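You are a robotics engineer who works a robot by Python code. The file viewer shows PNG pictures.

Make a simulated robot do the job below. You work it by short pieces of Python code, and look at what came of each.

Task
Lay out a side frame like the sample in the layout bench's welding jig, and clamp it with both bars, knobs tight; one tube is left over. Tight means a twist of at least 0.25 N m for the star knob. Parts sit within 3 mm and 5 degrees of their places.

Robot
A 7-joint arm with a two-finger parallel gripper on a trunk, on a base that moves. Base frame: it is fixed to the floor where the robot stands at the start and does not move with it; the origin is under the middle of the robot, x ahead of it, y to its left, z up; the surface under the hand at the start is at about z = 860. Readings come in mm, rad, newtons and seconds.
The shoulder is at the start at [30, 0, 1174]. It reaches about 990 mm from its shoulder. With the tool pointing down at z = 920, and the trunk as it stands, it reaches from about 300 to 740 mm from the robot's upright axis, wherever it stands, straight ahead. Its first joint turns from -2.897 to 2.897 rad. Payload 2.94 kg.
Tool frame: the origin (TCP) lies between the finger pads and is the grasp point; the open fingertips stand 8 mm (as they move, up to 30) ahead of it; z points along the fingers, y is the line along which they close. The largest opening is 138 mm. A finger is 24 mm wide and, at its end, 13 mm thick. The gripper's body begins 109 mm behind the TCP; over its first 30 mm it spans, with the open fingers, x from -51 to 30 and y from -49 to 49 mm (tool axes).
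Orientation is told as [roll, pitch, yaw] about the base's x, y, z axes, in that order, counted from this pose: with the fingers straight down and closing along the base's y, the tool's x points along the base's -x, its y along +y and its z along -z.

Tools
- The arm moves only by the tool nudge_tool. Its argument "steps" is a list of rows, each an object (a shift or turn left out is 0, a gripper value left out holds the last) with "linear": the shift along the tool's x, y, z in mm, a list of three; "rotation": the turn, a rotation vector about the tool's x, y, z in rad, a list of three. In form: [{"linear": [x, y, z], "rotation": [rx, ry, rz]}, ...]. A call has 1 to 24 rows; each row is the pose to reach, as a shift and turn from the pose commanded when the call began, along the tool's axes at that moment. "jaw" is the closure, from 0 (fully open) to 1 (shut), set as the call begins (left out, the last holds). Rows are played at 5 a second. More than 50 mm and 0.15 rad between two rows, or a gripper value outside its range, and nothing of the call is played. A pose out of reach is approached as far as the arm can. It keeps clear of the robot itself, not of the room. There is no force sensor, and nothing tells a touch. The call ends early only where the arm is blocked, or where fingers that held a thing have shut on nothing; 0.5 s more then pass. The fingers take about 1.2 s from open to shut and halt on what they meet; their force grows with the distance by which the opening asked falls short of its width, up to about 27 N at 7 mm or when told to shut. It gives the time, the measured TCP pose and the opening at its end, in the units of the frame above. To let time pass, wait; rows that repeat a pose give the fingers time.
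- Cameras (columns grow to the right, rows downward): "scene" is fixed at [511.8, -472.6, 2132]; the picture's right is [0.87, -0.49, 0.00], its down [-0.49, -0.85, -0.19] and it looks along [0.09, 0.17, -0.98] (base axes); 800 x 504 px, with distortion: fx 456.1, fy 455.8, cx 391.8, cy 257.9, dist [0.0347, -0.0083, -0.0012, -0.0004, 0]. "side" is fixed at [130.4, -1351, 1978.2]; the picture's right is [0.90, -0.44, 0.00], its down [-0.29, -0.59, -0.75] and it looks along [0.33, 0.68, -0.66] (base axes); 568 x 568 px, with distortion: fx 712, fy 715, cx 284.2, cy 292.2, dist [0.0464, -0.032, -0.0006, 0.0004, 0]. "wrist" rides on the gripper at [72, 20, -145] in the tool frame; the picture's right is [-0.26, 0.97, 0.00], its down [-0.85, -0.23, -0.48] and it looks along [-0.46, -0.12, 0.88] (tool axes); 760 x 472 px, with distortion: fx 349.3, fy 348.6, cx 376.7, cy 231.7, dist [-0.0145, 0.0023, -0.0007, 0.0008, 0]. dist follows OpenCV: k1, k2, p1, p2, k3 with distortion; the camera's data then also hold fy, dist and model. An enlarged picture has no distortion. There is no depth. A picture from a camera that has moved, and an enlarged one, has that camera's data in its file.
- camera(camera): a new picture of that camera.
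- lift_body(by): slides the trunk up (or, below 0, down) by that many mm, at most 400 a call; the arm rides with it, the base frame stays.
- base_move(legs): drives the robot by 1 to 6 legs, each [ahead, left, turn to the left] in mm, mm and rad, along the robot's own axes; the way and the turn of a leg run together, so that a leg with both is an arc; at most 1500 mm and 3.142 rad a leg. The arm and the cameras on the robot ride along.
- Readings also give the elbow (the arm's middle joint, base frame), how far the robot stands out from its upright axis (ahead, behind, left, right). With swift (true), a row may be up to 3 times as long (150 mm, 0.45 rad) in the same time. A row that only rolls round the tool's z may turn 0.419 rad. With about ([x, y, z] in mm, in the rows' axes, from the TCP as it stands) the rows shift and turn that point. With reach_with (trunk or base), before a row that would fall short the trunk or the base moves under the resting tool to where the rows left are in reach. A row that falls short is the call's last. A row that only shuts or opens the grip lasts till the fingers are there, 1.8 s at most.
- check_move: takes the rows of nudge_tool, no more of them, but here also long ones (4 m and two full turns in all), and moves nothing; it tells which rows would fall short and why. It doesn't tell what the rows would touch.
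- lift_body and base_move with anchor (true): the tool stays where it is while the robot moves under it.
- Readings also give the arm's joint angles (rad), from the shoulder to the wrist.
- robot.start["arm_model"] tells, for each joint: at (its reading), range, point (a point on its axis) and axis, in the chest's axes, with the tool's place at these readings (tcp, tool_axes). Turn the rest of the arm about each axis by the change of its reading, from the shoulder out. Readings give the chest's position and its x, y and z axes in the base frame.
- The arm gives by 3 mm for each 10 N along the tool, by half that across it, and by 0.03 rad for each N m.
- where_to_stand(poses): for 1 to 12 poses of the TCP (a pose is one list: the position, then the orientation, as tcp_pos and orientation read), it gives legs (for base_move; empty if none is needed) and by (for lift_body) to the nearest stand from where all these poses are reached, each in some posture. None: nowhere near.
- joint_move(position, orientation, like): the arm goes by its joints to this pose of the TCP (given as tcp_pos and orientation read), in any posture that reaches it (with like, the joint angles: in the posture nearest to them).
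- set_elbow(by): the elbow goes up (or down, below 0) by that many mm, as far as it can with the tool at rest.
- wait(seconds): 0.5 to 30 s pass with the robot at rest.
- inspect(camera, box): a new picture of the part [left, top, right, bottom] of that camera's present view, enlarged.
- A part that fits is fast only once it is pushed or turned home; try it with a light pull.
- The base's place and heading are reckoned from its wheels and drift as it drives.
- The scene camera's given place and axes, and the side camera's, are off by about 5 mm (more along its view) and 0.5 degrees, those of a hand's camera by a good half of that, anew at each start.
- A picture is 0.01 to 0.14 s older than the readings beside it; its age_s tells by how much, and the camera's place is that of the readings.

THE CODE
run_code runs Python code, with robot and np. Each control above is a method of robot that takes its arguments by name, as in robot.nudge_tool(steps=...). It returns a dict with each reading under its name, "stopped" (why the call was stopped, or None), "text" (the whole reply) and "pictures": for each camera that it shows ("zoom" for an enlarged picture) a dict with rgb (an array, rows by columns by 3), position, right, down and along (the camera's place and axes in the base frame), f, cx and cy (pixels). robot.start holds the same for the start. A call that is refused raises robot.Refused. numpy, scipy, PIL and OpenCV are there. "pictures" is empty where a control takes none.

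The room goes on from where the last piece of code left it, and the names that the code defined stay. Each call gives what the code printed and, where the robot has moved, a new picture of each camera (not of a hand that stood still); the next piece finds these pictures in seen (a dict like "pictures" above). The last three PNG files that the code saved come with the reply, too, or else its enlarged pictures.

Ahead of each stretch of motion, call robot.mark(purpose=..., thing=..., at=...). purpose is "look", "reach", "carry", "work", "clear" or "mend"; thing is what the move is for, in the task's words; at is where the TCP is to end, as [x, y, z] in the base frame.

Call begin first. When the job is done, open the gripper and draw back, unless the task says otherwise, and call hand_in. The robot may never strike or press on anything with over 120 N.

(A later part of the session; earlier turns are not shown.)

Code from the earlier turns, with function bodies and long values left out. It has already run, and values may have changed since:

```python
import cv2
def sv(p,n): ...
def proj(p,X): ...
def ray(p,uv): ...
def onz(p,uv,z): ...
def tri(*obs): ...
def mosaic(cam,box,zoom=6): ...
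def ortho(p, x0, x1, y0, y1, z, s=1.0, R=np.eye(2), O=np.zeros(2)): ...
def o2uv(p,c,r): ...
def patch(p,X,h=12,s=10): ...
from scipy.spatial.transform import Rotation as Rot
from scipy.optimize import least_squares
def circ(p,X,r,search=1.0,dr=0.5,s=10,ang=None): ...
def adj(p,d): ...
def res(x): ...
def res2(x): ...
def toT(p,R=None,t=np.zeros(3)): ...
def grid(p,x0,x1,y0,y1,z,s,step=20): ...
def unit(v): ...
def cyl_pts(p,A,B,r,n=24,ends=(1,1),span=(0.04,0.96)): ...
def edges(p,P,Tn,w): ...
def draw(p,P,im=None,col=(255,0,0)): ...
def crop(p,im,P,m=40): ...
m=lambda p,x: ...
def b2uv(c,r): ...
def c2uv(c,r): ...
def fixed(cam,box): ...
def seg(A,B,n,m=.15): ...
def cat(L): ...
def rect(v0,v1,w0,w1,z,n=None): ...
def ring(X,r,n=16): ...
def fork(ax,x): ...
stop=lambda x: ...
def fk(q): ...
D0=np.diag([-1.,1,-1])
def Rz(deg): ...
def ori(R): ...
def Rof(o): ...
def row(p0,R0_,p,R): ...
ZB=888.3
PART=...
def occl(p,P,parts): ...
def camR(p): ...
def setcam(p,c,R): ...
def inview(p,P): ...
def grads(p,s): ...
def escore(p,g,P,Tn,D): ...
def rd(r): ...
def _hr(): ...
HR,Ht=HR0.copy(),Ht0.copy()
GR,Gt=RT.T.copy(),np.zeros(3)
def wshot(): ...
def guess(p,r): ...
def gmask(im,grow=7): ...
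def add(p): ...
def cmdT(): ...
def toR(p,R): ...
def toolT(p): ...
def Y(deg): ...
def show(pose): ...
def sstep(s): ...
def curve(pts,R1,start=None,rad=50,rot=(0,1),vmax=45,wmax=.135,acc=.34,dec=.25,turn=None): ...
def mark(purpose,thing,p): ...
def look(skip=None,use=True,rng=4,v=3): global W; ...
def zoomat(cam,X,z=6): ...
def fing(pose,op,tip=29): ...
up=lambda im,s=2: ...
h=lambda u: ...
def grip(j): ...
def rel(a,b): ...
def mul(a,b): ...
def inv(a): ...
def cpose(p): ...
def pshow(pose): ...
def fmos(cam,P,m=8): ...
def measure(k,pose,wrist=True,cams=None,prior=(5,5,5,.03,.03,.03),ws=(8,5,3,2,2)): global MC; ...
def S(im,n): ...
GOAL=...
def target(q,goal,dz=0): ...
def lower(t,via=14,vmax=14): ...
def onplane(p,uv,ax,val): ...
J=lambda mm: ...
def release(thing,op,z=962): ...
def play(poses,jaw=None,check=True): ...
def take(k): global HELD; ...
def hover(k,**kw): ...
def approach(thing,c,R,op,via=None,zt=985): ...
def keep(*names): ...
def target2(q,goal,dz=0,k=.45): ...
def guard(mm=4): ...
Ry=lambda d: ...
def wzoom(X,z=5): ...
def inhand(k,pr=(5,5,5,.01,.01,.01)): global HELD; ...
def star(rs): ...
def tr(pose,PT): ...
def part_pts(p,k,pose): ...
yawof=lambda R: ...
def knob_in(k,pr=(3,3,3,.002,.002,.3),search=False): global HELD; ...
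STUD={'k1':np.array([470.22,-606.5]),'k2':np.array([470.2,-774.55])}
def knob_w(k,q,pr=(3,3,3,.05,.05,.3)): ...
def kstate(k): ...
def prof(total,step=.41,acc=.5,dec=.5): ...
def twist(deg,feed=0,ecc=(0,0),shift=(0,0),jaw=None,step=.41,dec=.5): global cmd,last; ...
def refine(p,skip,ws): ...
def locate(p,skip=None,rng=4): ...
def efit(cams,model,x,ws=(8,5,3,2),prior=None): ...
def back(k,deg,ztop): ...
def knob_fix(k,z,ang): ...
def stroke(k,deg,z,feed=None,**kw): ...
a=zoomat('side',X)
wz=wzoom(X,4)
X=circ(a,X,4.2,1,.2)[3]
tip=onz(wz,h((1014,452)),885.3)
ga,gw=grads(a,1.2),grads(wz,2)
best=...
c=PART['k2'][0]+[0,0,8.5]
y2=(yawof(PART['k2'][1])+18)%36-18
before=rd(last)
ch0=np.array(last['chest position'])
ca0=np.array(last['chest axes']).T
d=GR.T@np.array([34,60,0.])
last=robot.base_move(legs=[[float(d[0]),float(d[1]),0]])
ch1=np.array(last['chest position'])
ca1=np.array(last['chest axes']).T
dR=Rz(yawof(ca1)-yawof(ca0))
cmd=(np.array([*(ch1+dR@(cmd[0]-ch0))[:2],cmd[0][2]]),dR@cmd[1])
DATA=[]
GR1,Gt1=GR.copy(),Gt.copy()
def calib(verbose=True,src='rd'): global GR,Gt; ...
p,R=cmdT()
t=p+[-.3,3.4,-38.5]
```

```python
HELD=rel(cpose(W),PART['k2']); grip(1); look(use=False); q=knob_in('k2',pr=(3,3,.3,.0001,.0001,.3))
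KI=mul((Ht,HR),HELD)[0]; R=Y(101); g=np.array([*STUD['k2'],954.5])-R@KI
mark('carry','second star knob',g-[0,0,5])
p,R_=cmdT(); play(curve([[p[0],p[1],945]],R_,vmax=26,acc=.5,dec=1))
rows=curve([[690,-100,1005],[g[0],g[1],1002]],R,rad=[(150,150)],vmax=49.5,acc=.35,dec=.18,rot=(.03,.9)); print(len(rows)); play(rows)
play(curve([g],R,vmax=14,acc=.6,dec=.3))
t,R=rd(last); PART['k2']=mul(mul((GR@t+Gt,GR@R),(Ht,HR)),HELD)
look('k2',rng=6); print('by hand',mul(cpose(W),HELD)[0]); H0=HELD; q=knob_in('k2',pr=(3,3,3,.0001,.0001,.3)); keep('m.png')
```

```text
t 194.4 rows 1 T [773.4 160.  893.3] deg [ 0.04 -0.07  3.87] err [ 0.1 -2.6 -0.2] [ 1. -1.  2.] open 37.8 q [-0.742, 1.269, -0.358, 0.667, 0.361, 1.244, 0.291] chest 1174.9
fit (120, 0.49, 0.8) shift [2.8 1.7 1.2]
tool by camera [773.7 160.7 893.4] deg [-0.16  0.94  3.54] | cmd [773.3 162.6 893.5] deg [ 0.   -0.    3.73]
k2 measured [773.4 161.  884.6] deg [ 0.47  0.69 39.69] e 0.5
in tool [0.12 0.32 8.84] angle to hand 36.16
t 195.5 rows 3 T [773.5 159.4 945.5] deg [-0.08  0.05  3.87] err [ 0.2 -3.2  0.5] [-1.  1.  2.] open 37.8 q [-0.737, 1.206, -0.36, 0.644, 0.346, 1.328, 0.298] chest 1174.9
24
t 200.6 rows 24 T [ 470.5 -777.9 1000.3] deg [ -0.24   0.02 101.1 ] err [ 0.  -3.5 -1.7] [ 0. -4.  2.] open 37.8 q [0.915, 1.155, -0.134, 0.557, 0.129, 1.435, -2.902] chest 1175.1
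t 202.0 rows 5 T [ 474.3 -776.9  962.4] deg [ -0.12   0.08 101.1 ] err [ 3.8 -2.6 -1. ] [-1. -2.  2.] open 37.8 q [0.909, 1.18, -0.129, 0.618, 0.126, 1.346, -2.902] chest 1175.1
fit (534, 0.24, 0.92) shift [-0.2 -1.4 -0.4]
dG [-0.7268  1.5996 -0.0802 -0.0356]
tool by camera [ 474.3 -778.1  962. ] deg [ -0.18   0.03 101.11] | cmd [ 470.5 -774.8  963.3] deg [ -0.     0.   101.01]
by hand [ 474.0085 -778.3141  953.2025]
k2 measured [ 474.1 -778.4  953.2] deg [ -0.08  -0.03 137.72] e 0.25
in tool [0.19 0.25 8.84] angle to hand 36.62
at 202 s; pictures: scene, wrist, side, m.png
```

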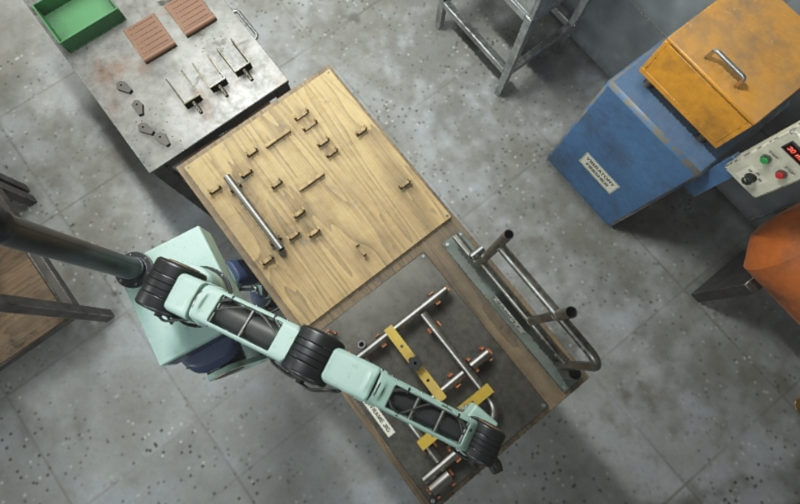

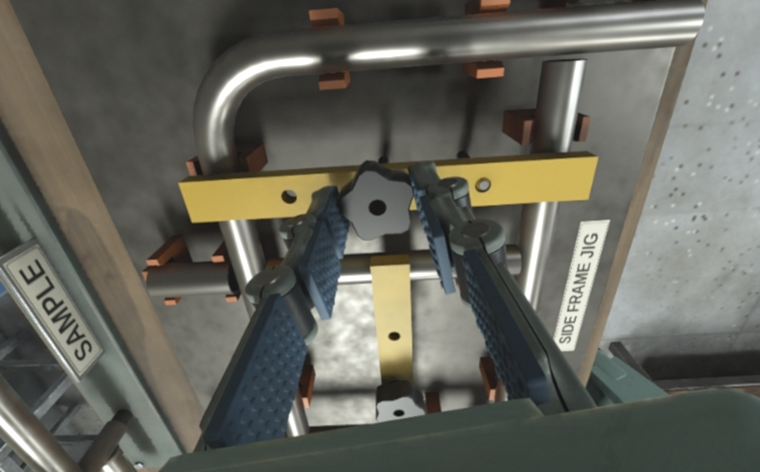

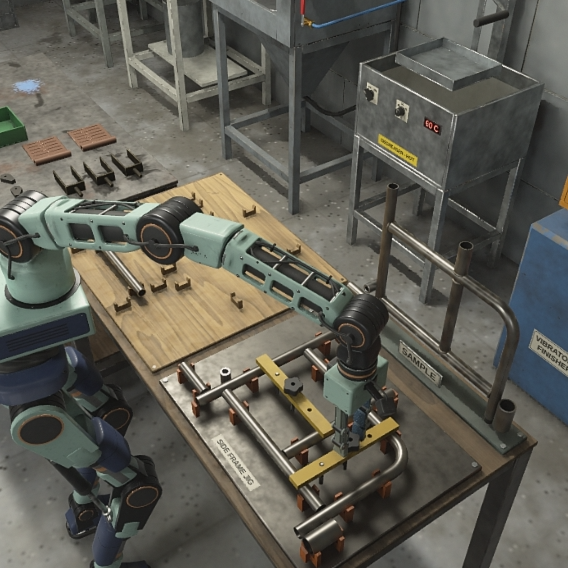

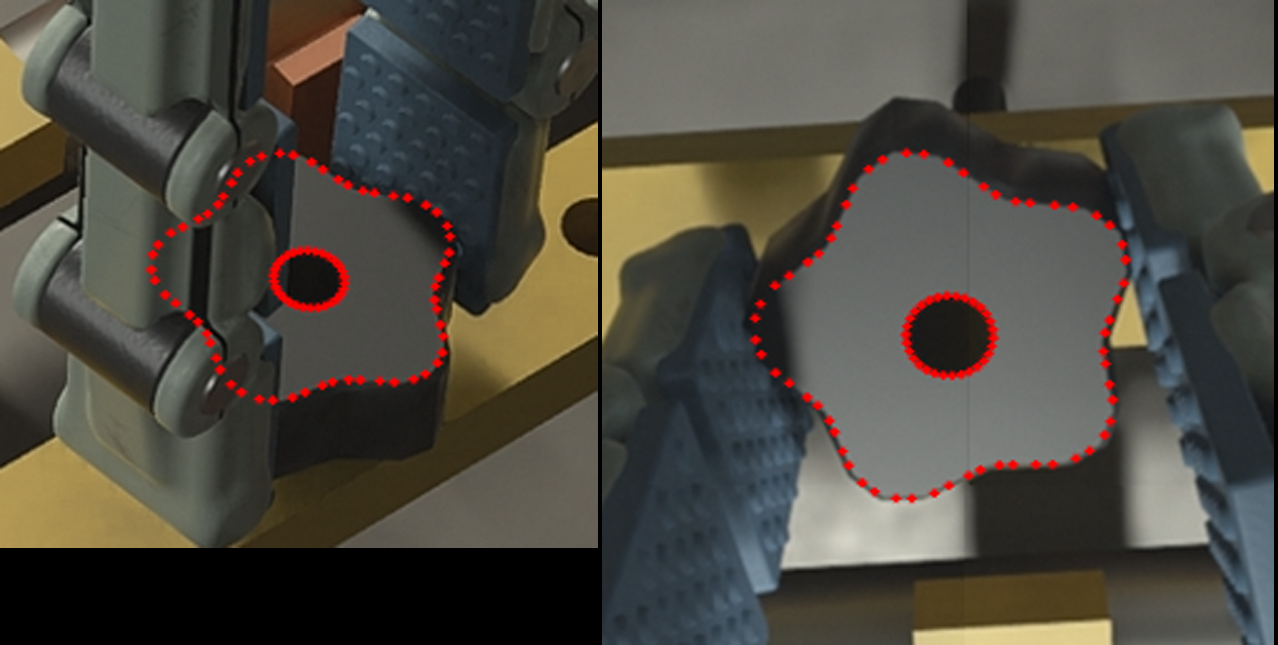

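```python
p,R=cmdT(); d=np.array([*(STUD['k2']-q[0][:2]),-.8])
play([(p+d*s,R) for s in (.45,.85,1)])
look('k2',use=False); q=knob_in('k2',pr=(3,3,3,.0001,.0001,.3)); keep()
```

```text
t 203.0 rows 3 T [ 468.  -773.2  961.2] deg [ -0.12   0.08 101.11] err [ 1.4 -2.2 -1.3] [-1. -2.  2.] open 37.8 q [0.909, 1.148, -0.129, 0.681, 0.126, 1.316, -2.908] chest 1175.1
fit (541, 0.25, 0.92) shift [ 2.4 -2.   0. ]
tool by camera [ 470.5 -775.   961.3] deg [ -0.2    0.03 101.09] | cmd [ 466.6 -771.   962.5] deg [ -0.     0.   101.01]
k2 measured [ 470.4 -775.2  952.4] deg [ -0.09  -0.02 137.57] e 0.25
in tool [0.15 0.23 8.92] angle to hand 36.48
at 203 s; pictures: scene, wrist, side, 1273_zoom.png, 1274_zoom.png, 1275_zoom.png
```

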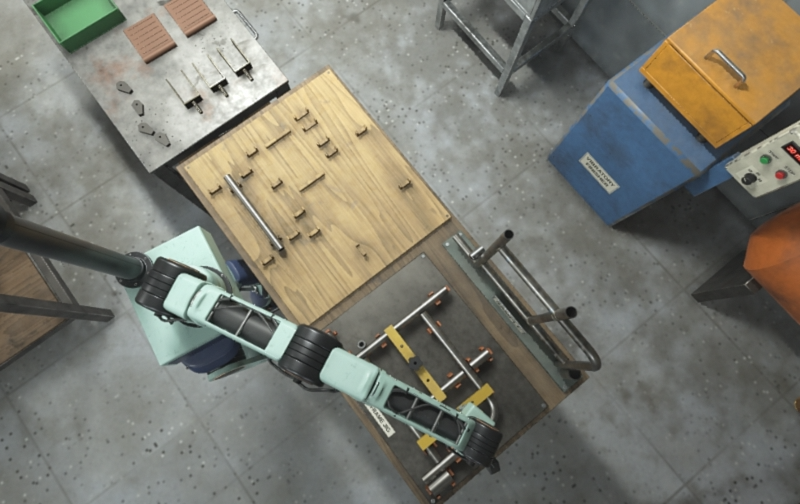

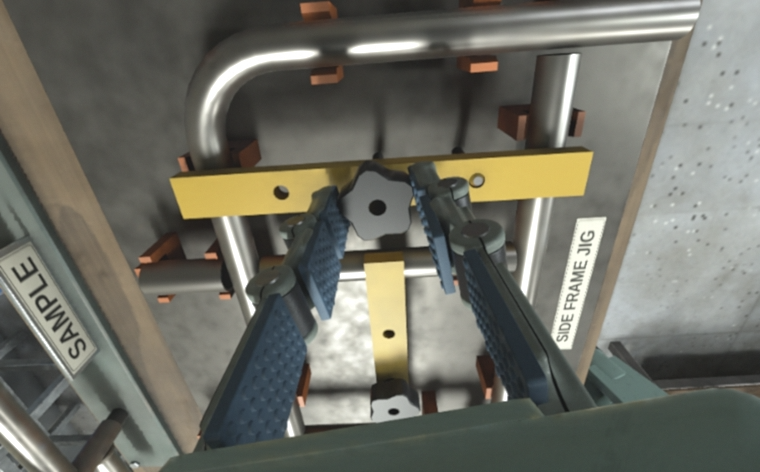

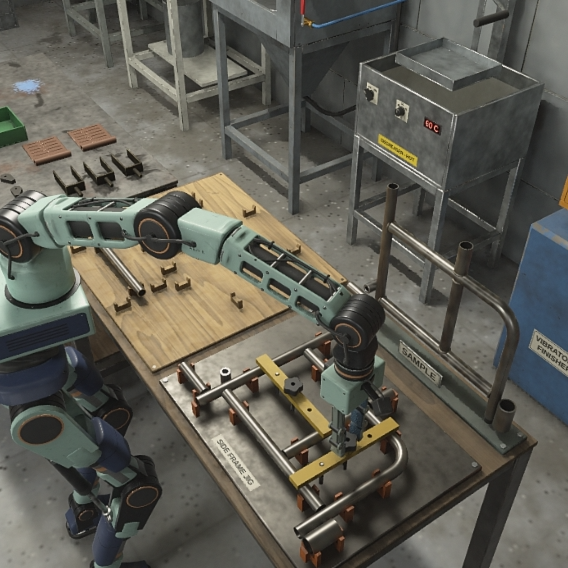

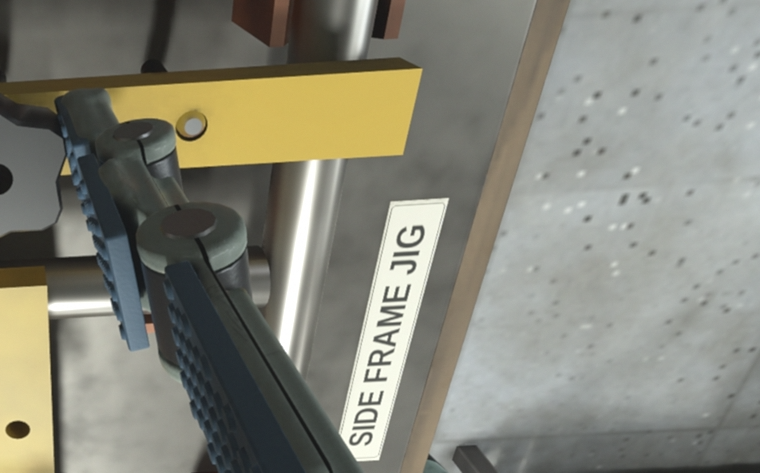

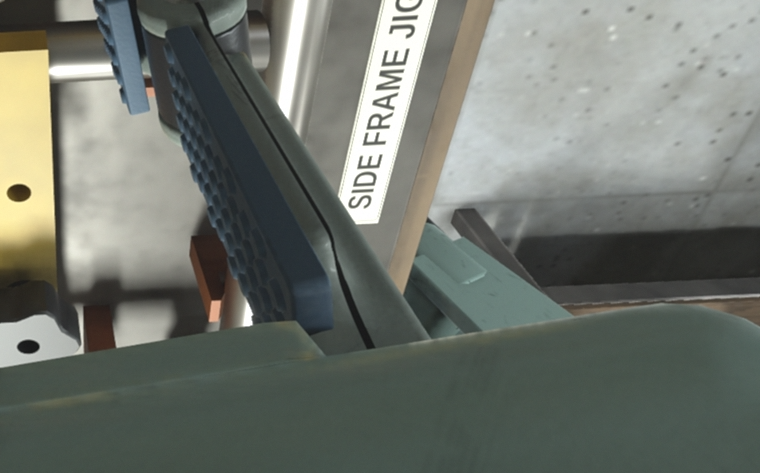

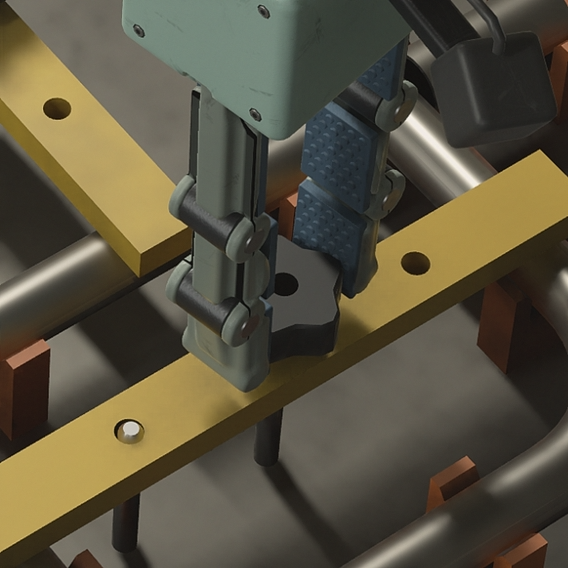

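```python
DATA=DATA[-1:]; add(W); calib()
cmd=(toR(toolT(W)[0],np.eye(3))[0],cmd[1])   # bookkeeping only
p,R=cmdT()
play([(p+[-.2,.6,-z],R) for z in (1.2,3,4.8,6)])
q=kstate('k2'); q=knob_in('k2',pr=(3,3,3,.0001,.0001,.3)); keep('m.png')
for d in (324,340,360):
    print(d,robot.check_move(steps=[dict(rotation=[0,0,float(np.radians(d)*s)]) for s in prof(np.radians(d))])['text'])
```

```text
dG [ 0.3473  0.1448 -0.0808 -0.0343]
t 204.0 rows 4 T [ 470.5 -775.7  956.5] deg [ -0.12   0.14 100.99] err [ 0.2 -1.2  1.2] [-2. -3. -0.] open 37.8 q [0.908, 1.154, -0.129, 0.686, 0.124, 1.307, -2.908] chest 1175.1
fit (506, 0.25, 0.93) shift [0.1 1.1 0.4]
tool by camera [ 470.4 -774.2  957. ] deg [ -0.1    0.02 101.1 ] | cmd [ 470.3 -774.4  955.3] deg [ -0.    -0.   101.01]
knob by hand [ 470.19 -774.42  948.1 ]
k2 measured [ 470.2 -774.5  948.1] deg [ -0.02  -0.1  137.62] e 0.25
in tool [0.26 0.21 8.91] angle to hand 36.51
324 every row is in reach
340 every row is in reach
360 would fall short: row 17 (row 17: joint 7 at its end (1 is at the shoulder); short by 1.0 mm and 0.052 rad; another posture of the arm reaches the last pose; with reach_with the robot looks for a place from which the rows are in reach)
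at 204 s; pictures: scene, wrist, side, m.png
```

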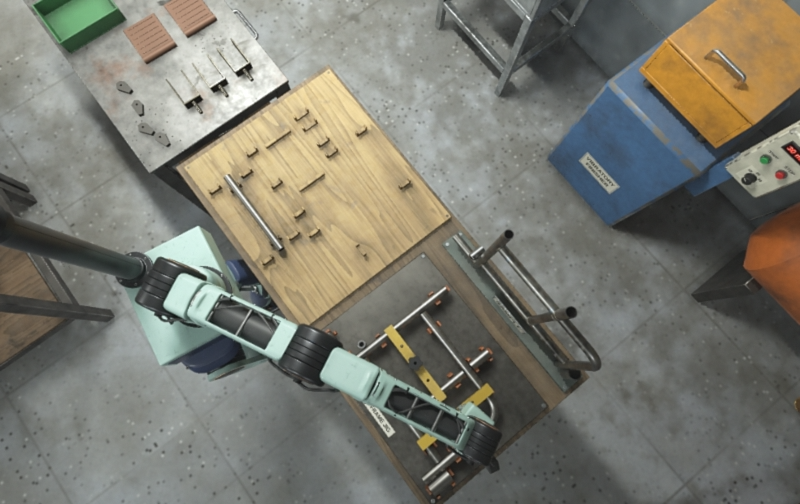

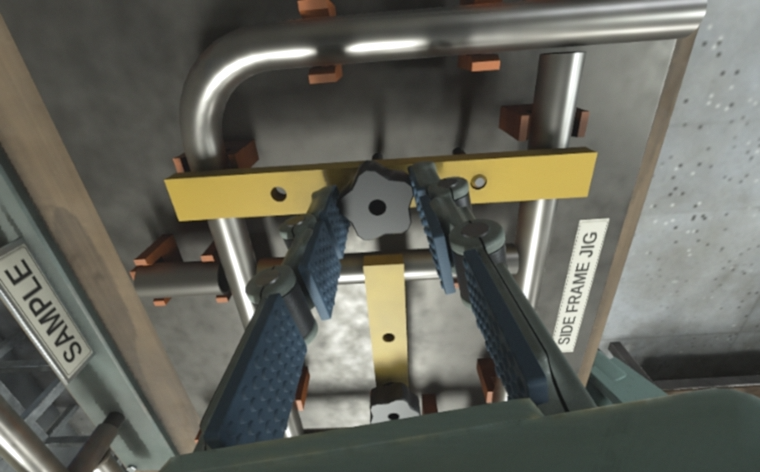

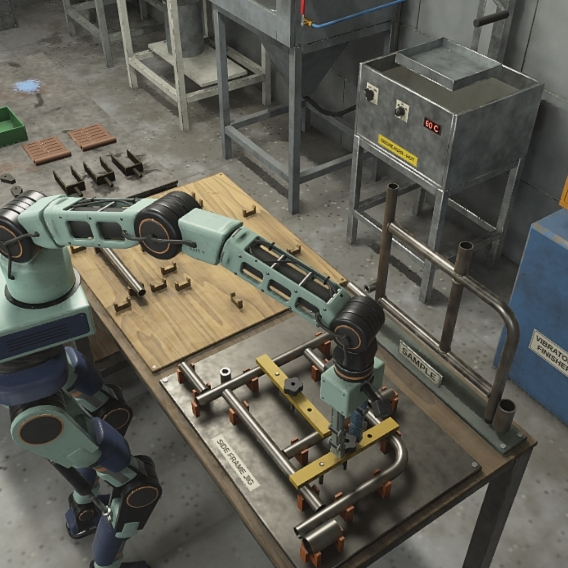

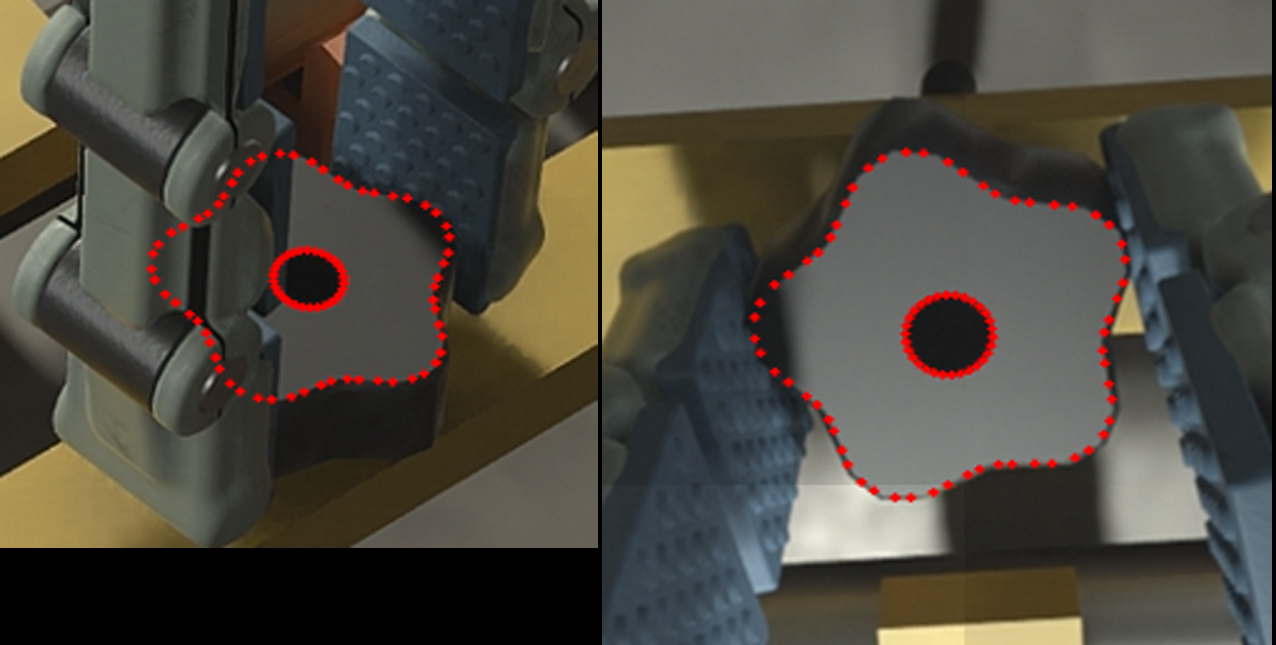

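```python
mark('work','second star knob',[*STUD['k2'],951])
q=stroke('k2',324,947.0,feed=1.1,ecc=(.2,.2))
```

```text
t 207.5 rows 15 T [ 469.9 -776.2  956.5] deg [  0.01  -0.09 136.92] err [-0.2 -1.8  2.3] [ 1.  1. -2.] open 37.8 q [0.698, 1.262, -0.853, 0.682, 0.815, 1.41, 2.541]
fit (675, 0.25, 0.88) shift [-0.2  2.9 -0.1]
tool by camera [ 470.1 -774.1  955.9] deg [ -0.03   0.29 137.29] | cmd [ 470.2 -774.4  954.2] deg [ -0.     0.   137.01]
k2 measured [ 470.2 -774.6  947.5] deg [ -0.    -0.   174.32] e 0.51
  in tool [0.34 0.26 8.43] angle to hand 37.03 abs 30.32
at 207 s; pictures: scene, wrist, side, m.png
```

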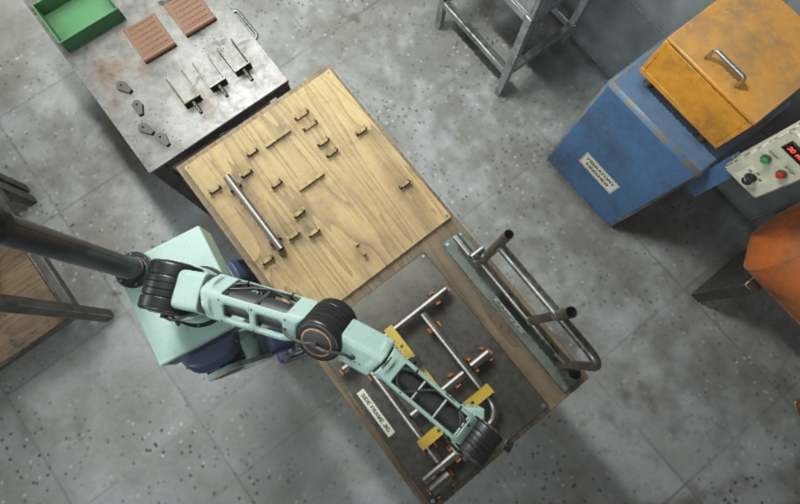

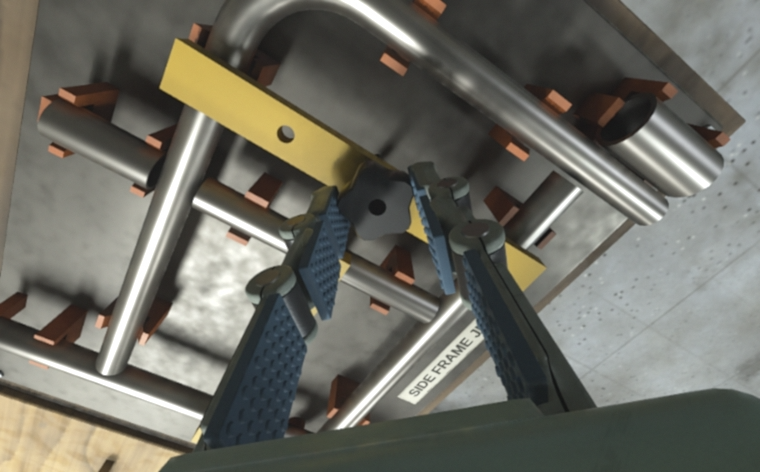

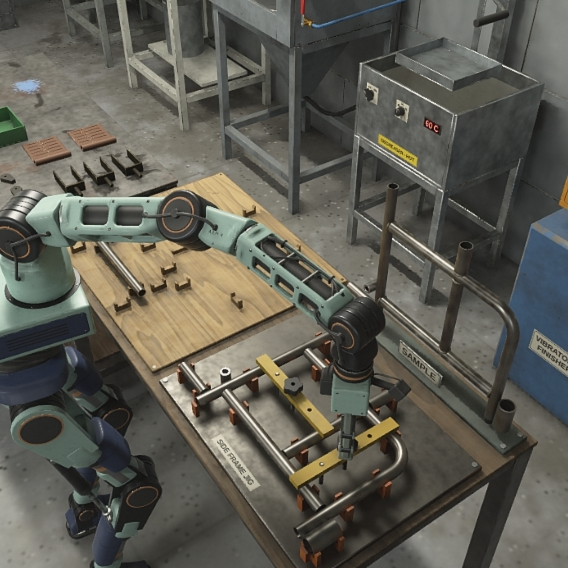

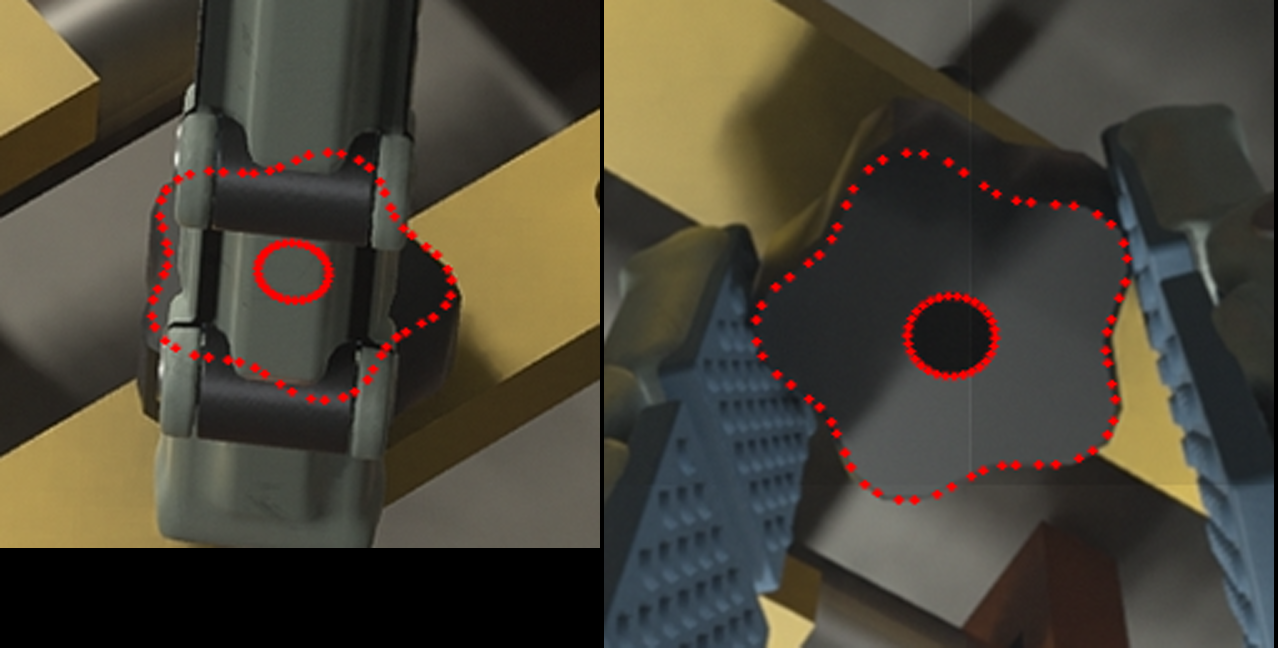

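```python
z=947.0
for i in range(3):
    back('k2',324,z); look('k2',use=False); q=knob_fix('k2',z,yawof(q[1]))
    e=rel(toolT(W),q)[0]
    assert W['fit'][2]>.7 and np.linalg.norm(e[:2])<2.2 and abs(q[0][2]-z)<.7, 'check'
    grip(1); z-=1.125; q=stroke('k2',324,z,ecc=(e[0],0.25))
    assert abs((yawof(q[1])-yawof(toolT(W)[1]@D0)+18)%36-18)<5,'slip'
```

```text
t 208.2 rows 1 T [ 469.5 -775.1  954.2] deg [  0.06   0.08 137.2 ] err [-0.7 -0.7  0. ] [-2. -0.  3.] open 49.1 q [0.695, 1.26, -0.852, 0.695, 0.815, 1.403, 2.534] chest 1175.4
t 211.7 rows 15 T [ 468.4 -774.9  956.5] deg [ -0.06  -0.09 101.34] err [-1.8 -0.3  2. ] [ 2. -1.  6.] open 49.1 q [0.913, 1.152, -0.112, 0.689, 0.106, 1.304, -2.908]
fit (457, 0.25, 0.95) shift [ 1.3  0.8 -1.7]
tool by camera [ 469.3 -774.2  954.7] deg [  0.04  -0.07 101.46] | cmd [ 470.2 -774.6  954.5] deg [ -0.     0.   101.01]
k2 measured [ 470.2 -774.5  947. ] deg [ -0.     0.   173.73] e 0.24
  in tool [ 0.52 -0.77  7.71] angle to hand 0.28 abs 29.73
t 212.4 rows 1 T [ 469.2 -774.7  955.8] deg [ -0.24   0.02 101.28] err [-1.  -0.1  1.3] [ 0. -4.  5.] open 36.8 q [0.915, 1.152, -0.112, 0.689, 0.108, 1.302, -2.908] chest 1174.6
t 215.8 rows 15 T [ 469.2 -775.1  955. ] deg [  0.07   0.42 137.26] err [-0.6 -0.5  1.7] [-6. -5.  4.] open 36.8 q [0.688, 1.262, -0.874, 0.703, 0.838, 1.403, 2.524]
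fit (671, 0.25, 0.89) shift [ 1.8  1.2 -1.2]
tool by camera [ 469.9 -774.   954. ] deg [ -0.03   0.26 138.15] | cmd [ 469.8 -774.6  953.3] deg [ -0.     0.   137.01]
k2 measured [ 470.2 -774.5  946. ] deg [   0.     -0.   -148.95] e 0.42
  in tool [0.53 0.27 8.03] angle to hand 0.9 abs 67.05
t 216.4 rows 1 T [ 467.9 -773.8  953.1] deg [  0.06  -0.15 136.97] err [-2.   0.8 -0.2] [ 1.  3. -1.] open 48.6 q [0.693, 1.267, -0.874, 0.686, 0.834, 1.417, 2.534] chest 1174.9
t 219.9 rows 15 T [ 469.  -775.   954.5] deg [  0.05   0.14 101.34] err [-1.2 -0.5  1.1] [-3.  0.  6.] open 48.6 q [0.906, 1.152, -0.131, 0.695, 0.124, 1.299, -2.911]
fit (450, 0.25, 0.96) shift [-0.1  1.3  0.1]
tool by camera [ 469.3 -773.8  954.6] deg [ -0.12   0.17 101.37] | cmd [ 470.2 -774.6  953.4] deg [ -0.     0.   101.01]
k2 measured [ 470.2 -774.5  945.9] deg [  -0.      0.   -150.37] e 0.25
  in tool [ 0.87 -0.65  8.68] angle to hand 36.26 abs 65.63
t 220.6 rows 1 T [ 470.8 -774.7  952.7] deg [  0.05   0.08 101.34] err [ 0.6 -0.2 -0.7] [-2.  1.  6.] open 36.6 q [0.906, 1.154, -0.129, 0.693, 0.124, 1.299, -2.911] chest 1175.0
t 224.0 rows 15 T [ 470.3 -776.2  952.2] deg [ -0.05  -0.26 137.32] err [ 0.7 -1.5  0. ] [4. 3. 5.] open 36.6 q [0.698, 1.269, -0.859, 0.681, 0.82, 1.412, 2.536]
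fit (668, 0.25, 0.9) shift [0.1 3.  0.5]
tool by camera [ 469.8 -773.9  952.6] deg [ -0.05  -0.16 138.17] | cmd [ 469.7 -774.7  952.2] deg [ -0.     0.   137.01]
k2 measured [ 470.2 -774.6  945.2] deg [  -0.      0.   -113.35] e 0.48
  in tool [0.82 0.26 7.44] angle to hand 36.48 abs 30.65
t 224.6 rows 1 T [ 468.3 -777.4  954.3] deg [  0.01  -0.26 137.15] err [-1.3 -2.7  2.1] [3. 3. 2.] open 48.7 q [0.702, 1.269, -0.859, 0.674, 0.82, 1.415, 2.539] chest 1175.3
t 227.9 rows 15 T [ 469.6 -777.   952.7] deg [ -0.01  -0.09 101.28] err [-0.6 -2.4  0.5] [2. 0. 5.] open 48.7 q [0.911, 1.161, -0.122, 0.682, 0.115, 1.306, -2.909]
fit (437, 0.25, 0.95) shift [-0.8  2.4  0.2]
tool by camera [ 469.2 -774.7  952.9] deg [  0.03  -0.08 100.97] | cmd [ 470.2 -774.5  952.2] deg [ -0.     0.   101.01]
k2 measured [ 470.2 -774.5  944.7] deg [  -0.      0.   -114.73] e 0.24
  in tool [ 0.09 -1.04  8.15] angle to hand 0.29 abs 29.27
t 229.0 rows 1 T [ 469.8 -775.7  952.8] deg [ -0.12  -0.09 101.28] err [-0.4 -1.1  0.6] [ 2. -2.  5.] open 37.7 q [0.911, 1.162, -0.12, 0.677, 0.117, 1.307, -2.909] chest 1174.9
t 232.4 rows 15 T [ 469.9 -776.8  951.7] deg [  0.06   0.31 137.15] err [-0.1 -2.4  0.6] [-4. -3.  2.] open 37.7 q [0.689, 1.26, -0.86, 0.702, 0.824, 1.396, 2.529]
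fit (664, 0.25, 0.88) shift [ 1.3  3.3 -0.3]
tool by camera [ 470.1 -774.1  951.5] deg [  0.07   0.27 138.16] | cmd [ 470.1 -774.4  951.1] deg [ -0.     0.   137.01]
k2 measured [ 470.2 -774.6  943.9] deg [ -0.     0.   -77.75] e 0.45
  in tool [0.31 0.3  7.61] angle to hand 0.09 abs 66.25
at 232 s; pictures: scene, wrist, side, m.png
```

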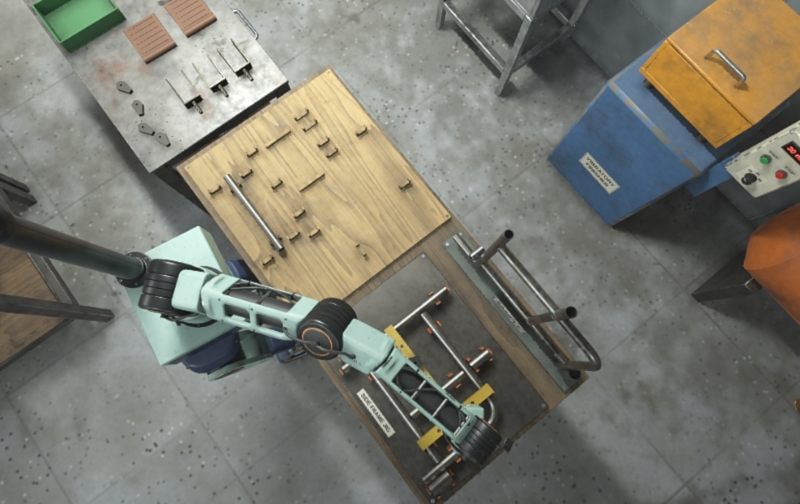

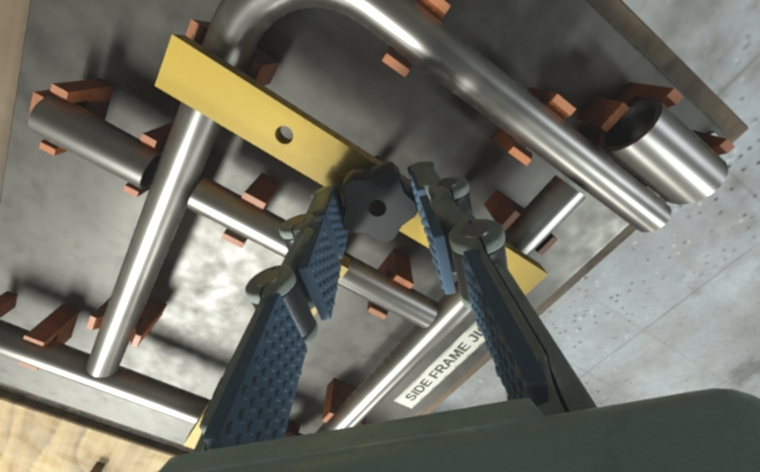

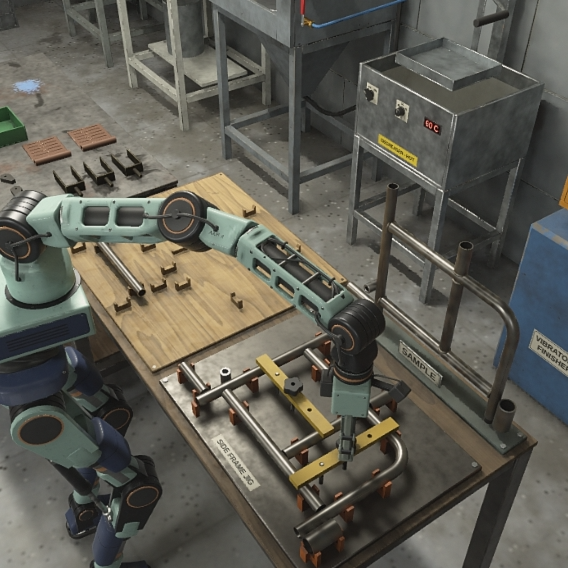

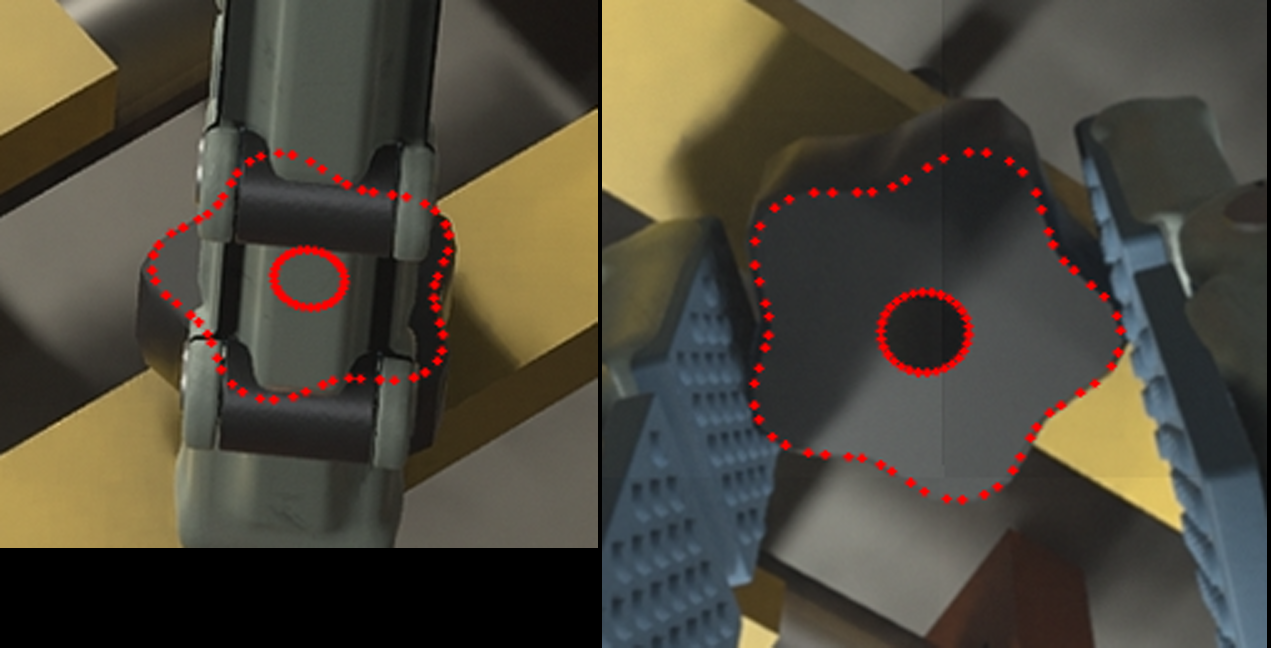

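```python
back('k2',252,943.6); look('k2',use=False); q=knob_fix('k2',943.6,yawof(q[1])); a0=yawof(q[1])
e=rel(toolT(W),q)[0]; assert np.linalg.norm(e[:2])<2.2
grip(1); q=stroke('k2',214,943.1,feed=.6,ecc=(e[0],.25),dec=.18)
```

```text
t 233.0 rows 1 T [ 467.6 -776.2  951.7] deg [  0.12  -0.21 137.03] err [-2.5 -1.7  0.6] [1. 4. 0.] open 49.1 q [0.698, 1.269, -0.86, 0.682, 0.819, 1.41, 2.539] chest 1174.9
t 236.0 rows 12 T [ 469.6 -774.6  951.8] deg [-0.02 -0.11 29.26] err [-0.6 -0.1  0.7] [ 1. -2.  4.] open 49.1 q [0.859, 1.169, -0.284, 0.684, 0.274, 1.312, -1.705]
fit (587, 0.25, 0.92) shift [-0.6  0.1 -0.7]
tool by camera [ 468.9 -774.3  951.1] deg [ 0.07 -0.15 29.17] | cmd [ 470.2 -774.6  951.1] deg [-0.    0.   29.01]
k2 measured [ 470.2 -774.5  943.8] deg [  0.     0.   -79.13] e 0.26
  in tool [-1.02 -0.83  7.33] angle to hand 35.69 abs 64.87
t 236.7 rows 1 T [ 469.5 -776.2  951.3] deg [-0.14 -0.11 29.26] err [-0.7 -1.7  0.2] [-1. -3.  4.] open 36.9 q [0.859, 1.169, -0.284, 0.684, 0.274, 1.311, -1.707] chest 1175.2
t 239.5 rows 12 T [ 472.  -777.3  950.4] deg [  0.25   0.36 176.69] err [-0.  -3.6 -0.1] [-5. -6. 29.] open 36.9 q [0.696, 1.255, -0.822, 0.698, 0.789, 1.386, 1.852]
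fit (750, 0.25, 0.87) shift [1.3 3.6 0.4]
tool by camera [ 472.5 -774.2  951.1] deg [  0.29   0.08 177.09] | cmd [ 472.  -773.7  950.5] deg [  0.     0.   175.01]
k2 measured [ 470.1 -774.5  943.1] deg [ 0.    0.   75.41] e 0.3
  in tool [-2.36  0.34  8.03] angle to hand 42.32 abs 3.41
at 239 s; pictures: scene, wrist, side, m.png
```

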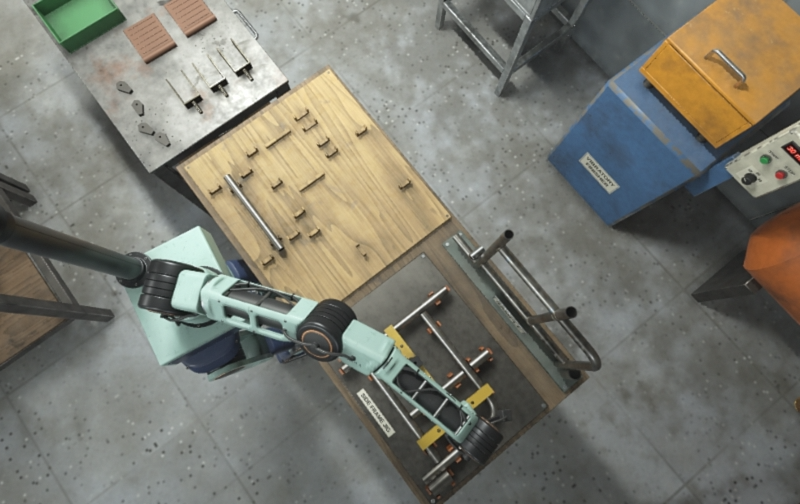

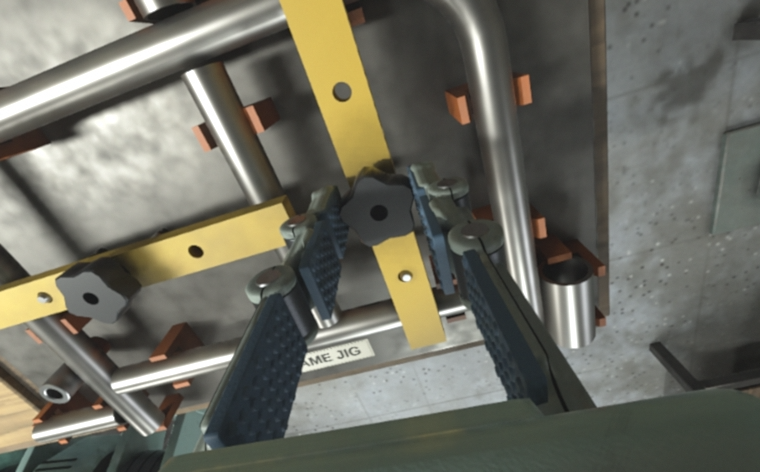

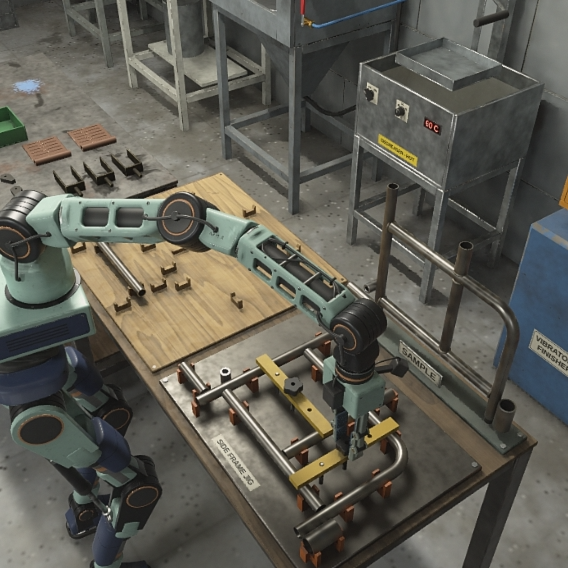

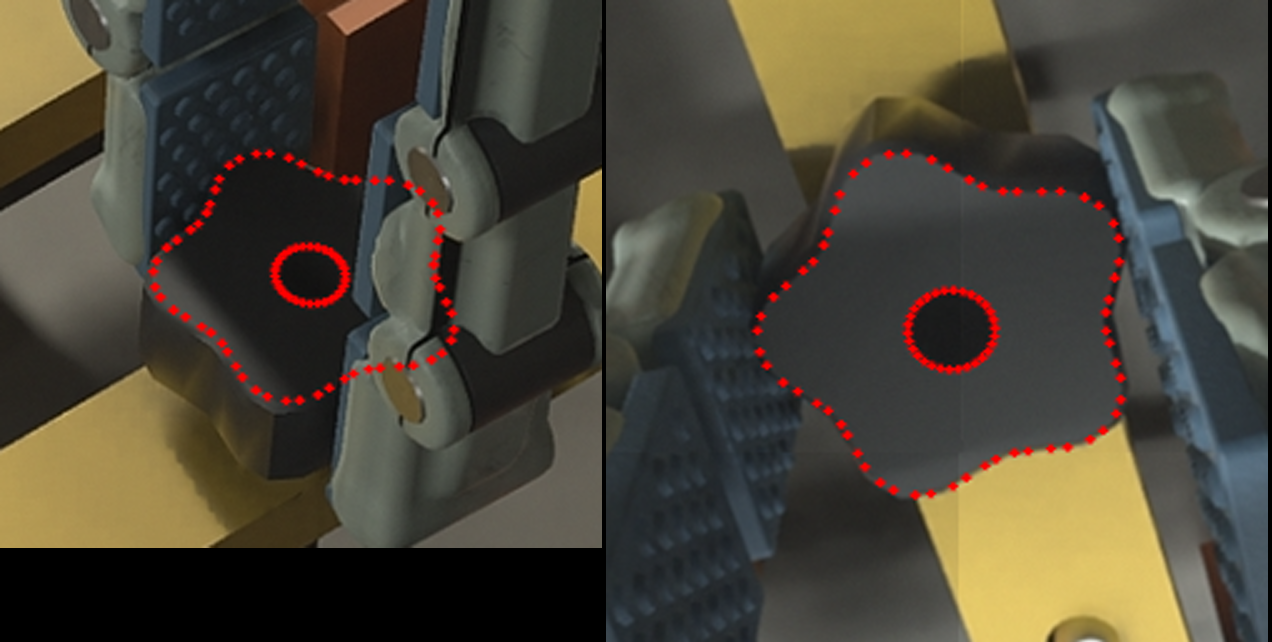

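```python
p,R=cmdT(); end=np.array([425,-650,1120.])
mark('clear','second star knob',end); grip(J(60))
play(curve([[p[0],p[1],1020],end],R,rad=[(30,60)],vmax=36))
look(use=False,rng=6)
REF=dict(GOAL); REF['spare']=(np.array([370.2,-1.3,ZB]),np.eye(3))
for k in ('post','L','rail','brace','socket','caster','lever','boss','bar1','bar2','spare'):
    q=measure(k,PART[k],wrist=False,ws=(4,3,2,2),prior=(2,2,2,.02,.02,.02)); print('    off',(q[0]-REF[k][0]).round(1))
for k in ('k1','k2'): measure(k,PART[k],wrist=False,ws=(4,3,2,2),prior=(1,1,1,.001,.001,.3))
keep(); sd=fmos('side',np.array([[285,-385,866],[790,-385,1230],[790,-915,1150],[285,-915,866],[685,-915,866]])); S(cv2.resize(sd['rgb'],None,fx=.6,fy=.6,interpolation=cv2.INTER_AREA),'p1.png')
```

```text
t 240.2 rows 1 T [ 470.  -774.2  950.6] deg [  0.02  -0.1  175.2 ] err [-2.  -0.5  0.1] [-0.  2.  3.] open 59.5 q [0.698, 1.258, -0.826, 0.689, 0.789, 1.396, 1.881] chest 1173.7
t 242.5 rows 9 T [ 422.9 -650.2 1121.6] deg [  0.08  -0.1  175.2 ] err [-2.1 -0.2  1.6] [-1.  2.  3.] open 59.5 q [0.339, 0.728, -0.991, 1.337, 0.599, 1.388, 1.761] chest 1173.6
fit (902, 0.25, 0.88) shift [ 0.2  1.5 -0.6]
tool by camera [ 423.1 -649.  1120.9] deg [  0.21  -0.09 175.2 ] | cmd [ 425. -650. 1120.] deg [  0.     0.   175.01]
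post measured [ 486.5 -506.2  898. ] deg [  0.09   0.   -90.02] e 0.27
    off [ 1.3  0.3 -0.2]
L measured [ 570.4 -846.8  898.1] deg [0.04 0.06 0.06] e 0.24
    off [ 0.2 -0.3 -0.2]
rail measured [ 369.9 -676.3  898.7] deg [ 0.27  0.   -0.05] e 0.23
    off [-0.3  0.2  0.4]
brace measured [ 469.5 -706.7  897.5] deg [  0.41   0.   -90.2 ] e 0.25
    off [-0.7 -0.2 -0.7]
socket measured [ 612.7 -706.1  898.3] deg [ -0.13   0.   -89.99] e 0.24
    off [0.7 0.4 0. ]
caster measured [ 339.7 -876.   898.3] deg [ -0.22   0.   -89.95] e 0.25
    off [-0.5 -0.2  0. ]
lever measured [ 335.1 -448.5  898.3] deg [-0.31  0.    0.04] e 0.24
    off [-0.1  1.3  0.1]
boss measured [ 390.2 -482.7  916.8] deg [-0.7  -0.21 -0.01] e 0.31
    off [-0.   0.9 -1.4]
bar1 measured [ 470.1 -607.2  921.1] deg [ 0.02  0.57 -0.07] e 0.27
    off [-0.1 -0.7 -0.1]
bar2 measured [ 470.1 -774.1  921. ] deg [ -0.02  -0.03 -90.21] e 0.25
    off [-0.1  0.5 -0.3]
spare measured [370.1  -1.  888.3] deg [-0.15 -0.   -0.12] e 0.02
    off [-0.1  0.3  0. ]
k1 measured [ 470.2 -606.4  943. ] deg [ -0.    -0.   176.17] e 0.25
k2 measured [ 470.3 -774.4  942.8] deg [-0.   -0.01 75.02] e 0.28
at 242 s; pictures: scene, wrist, side, p1.png
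```

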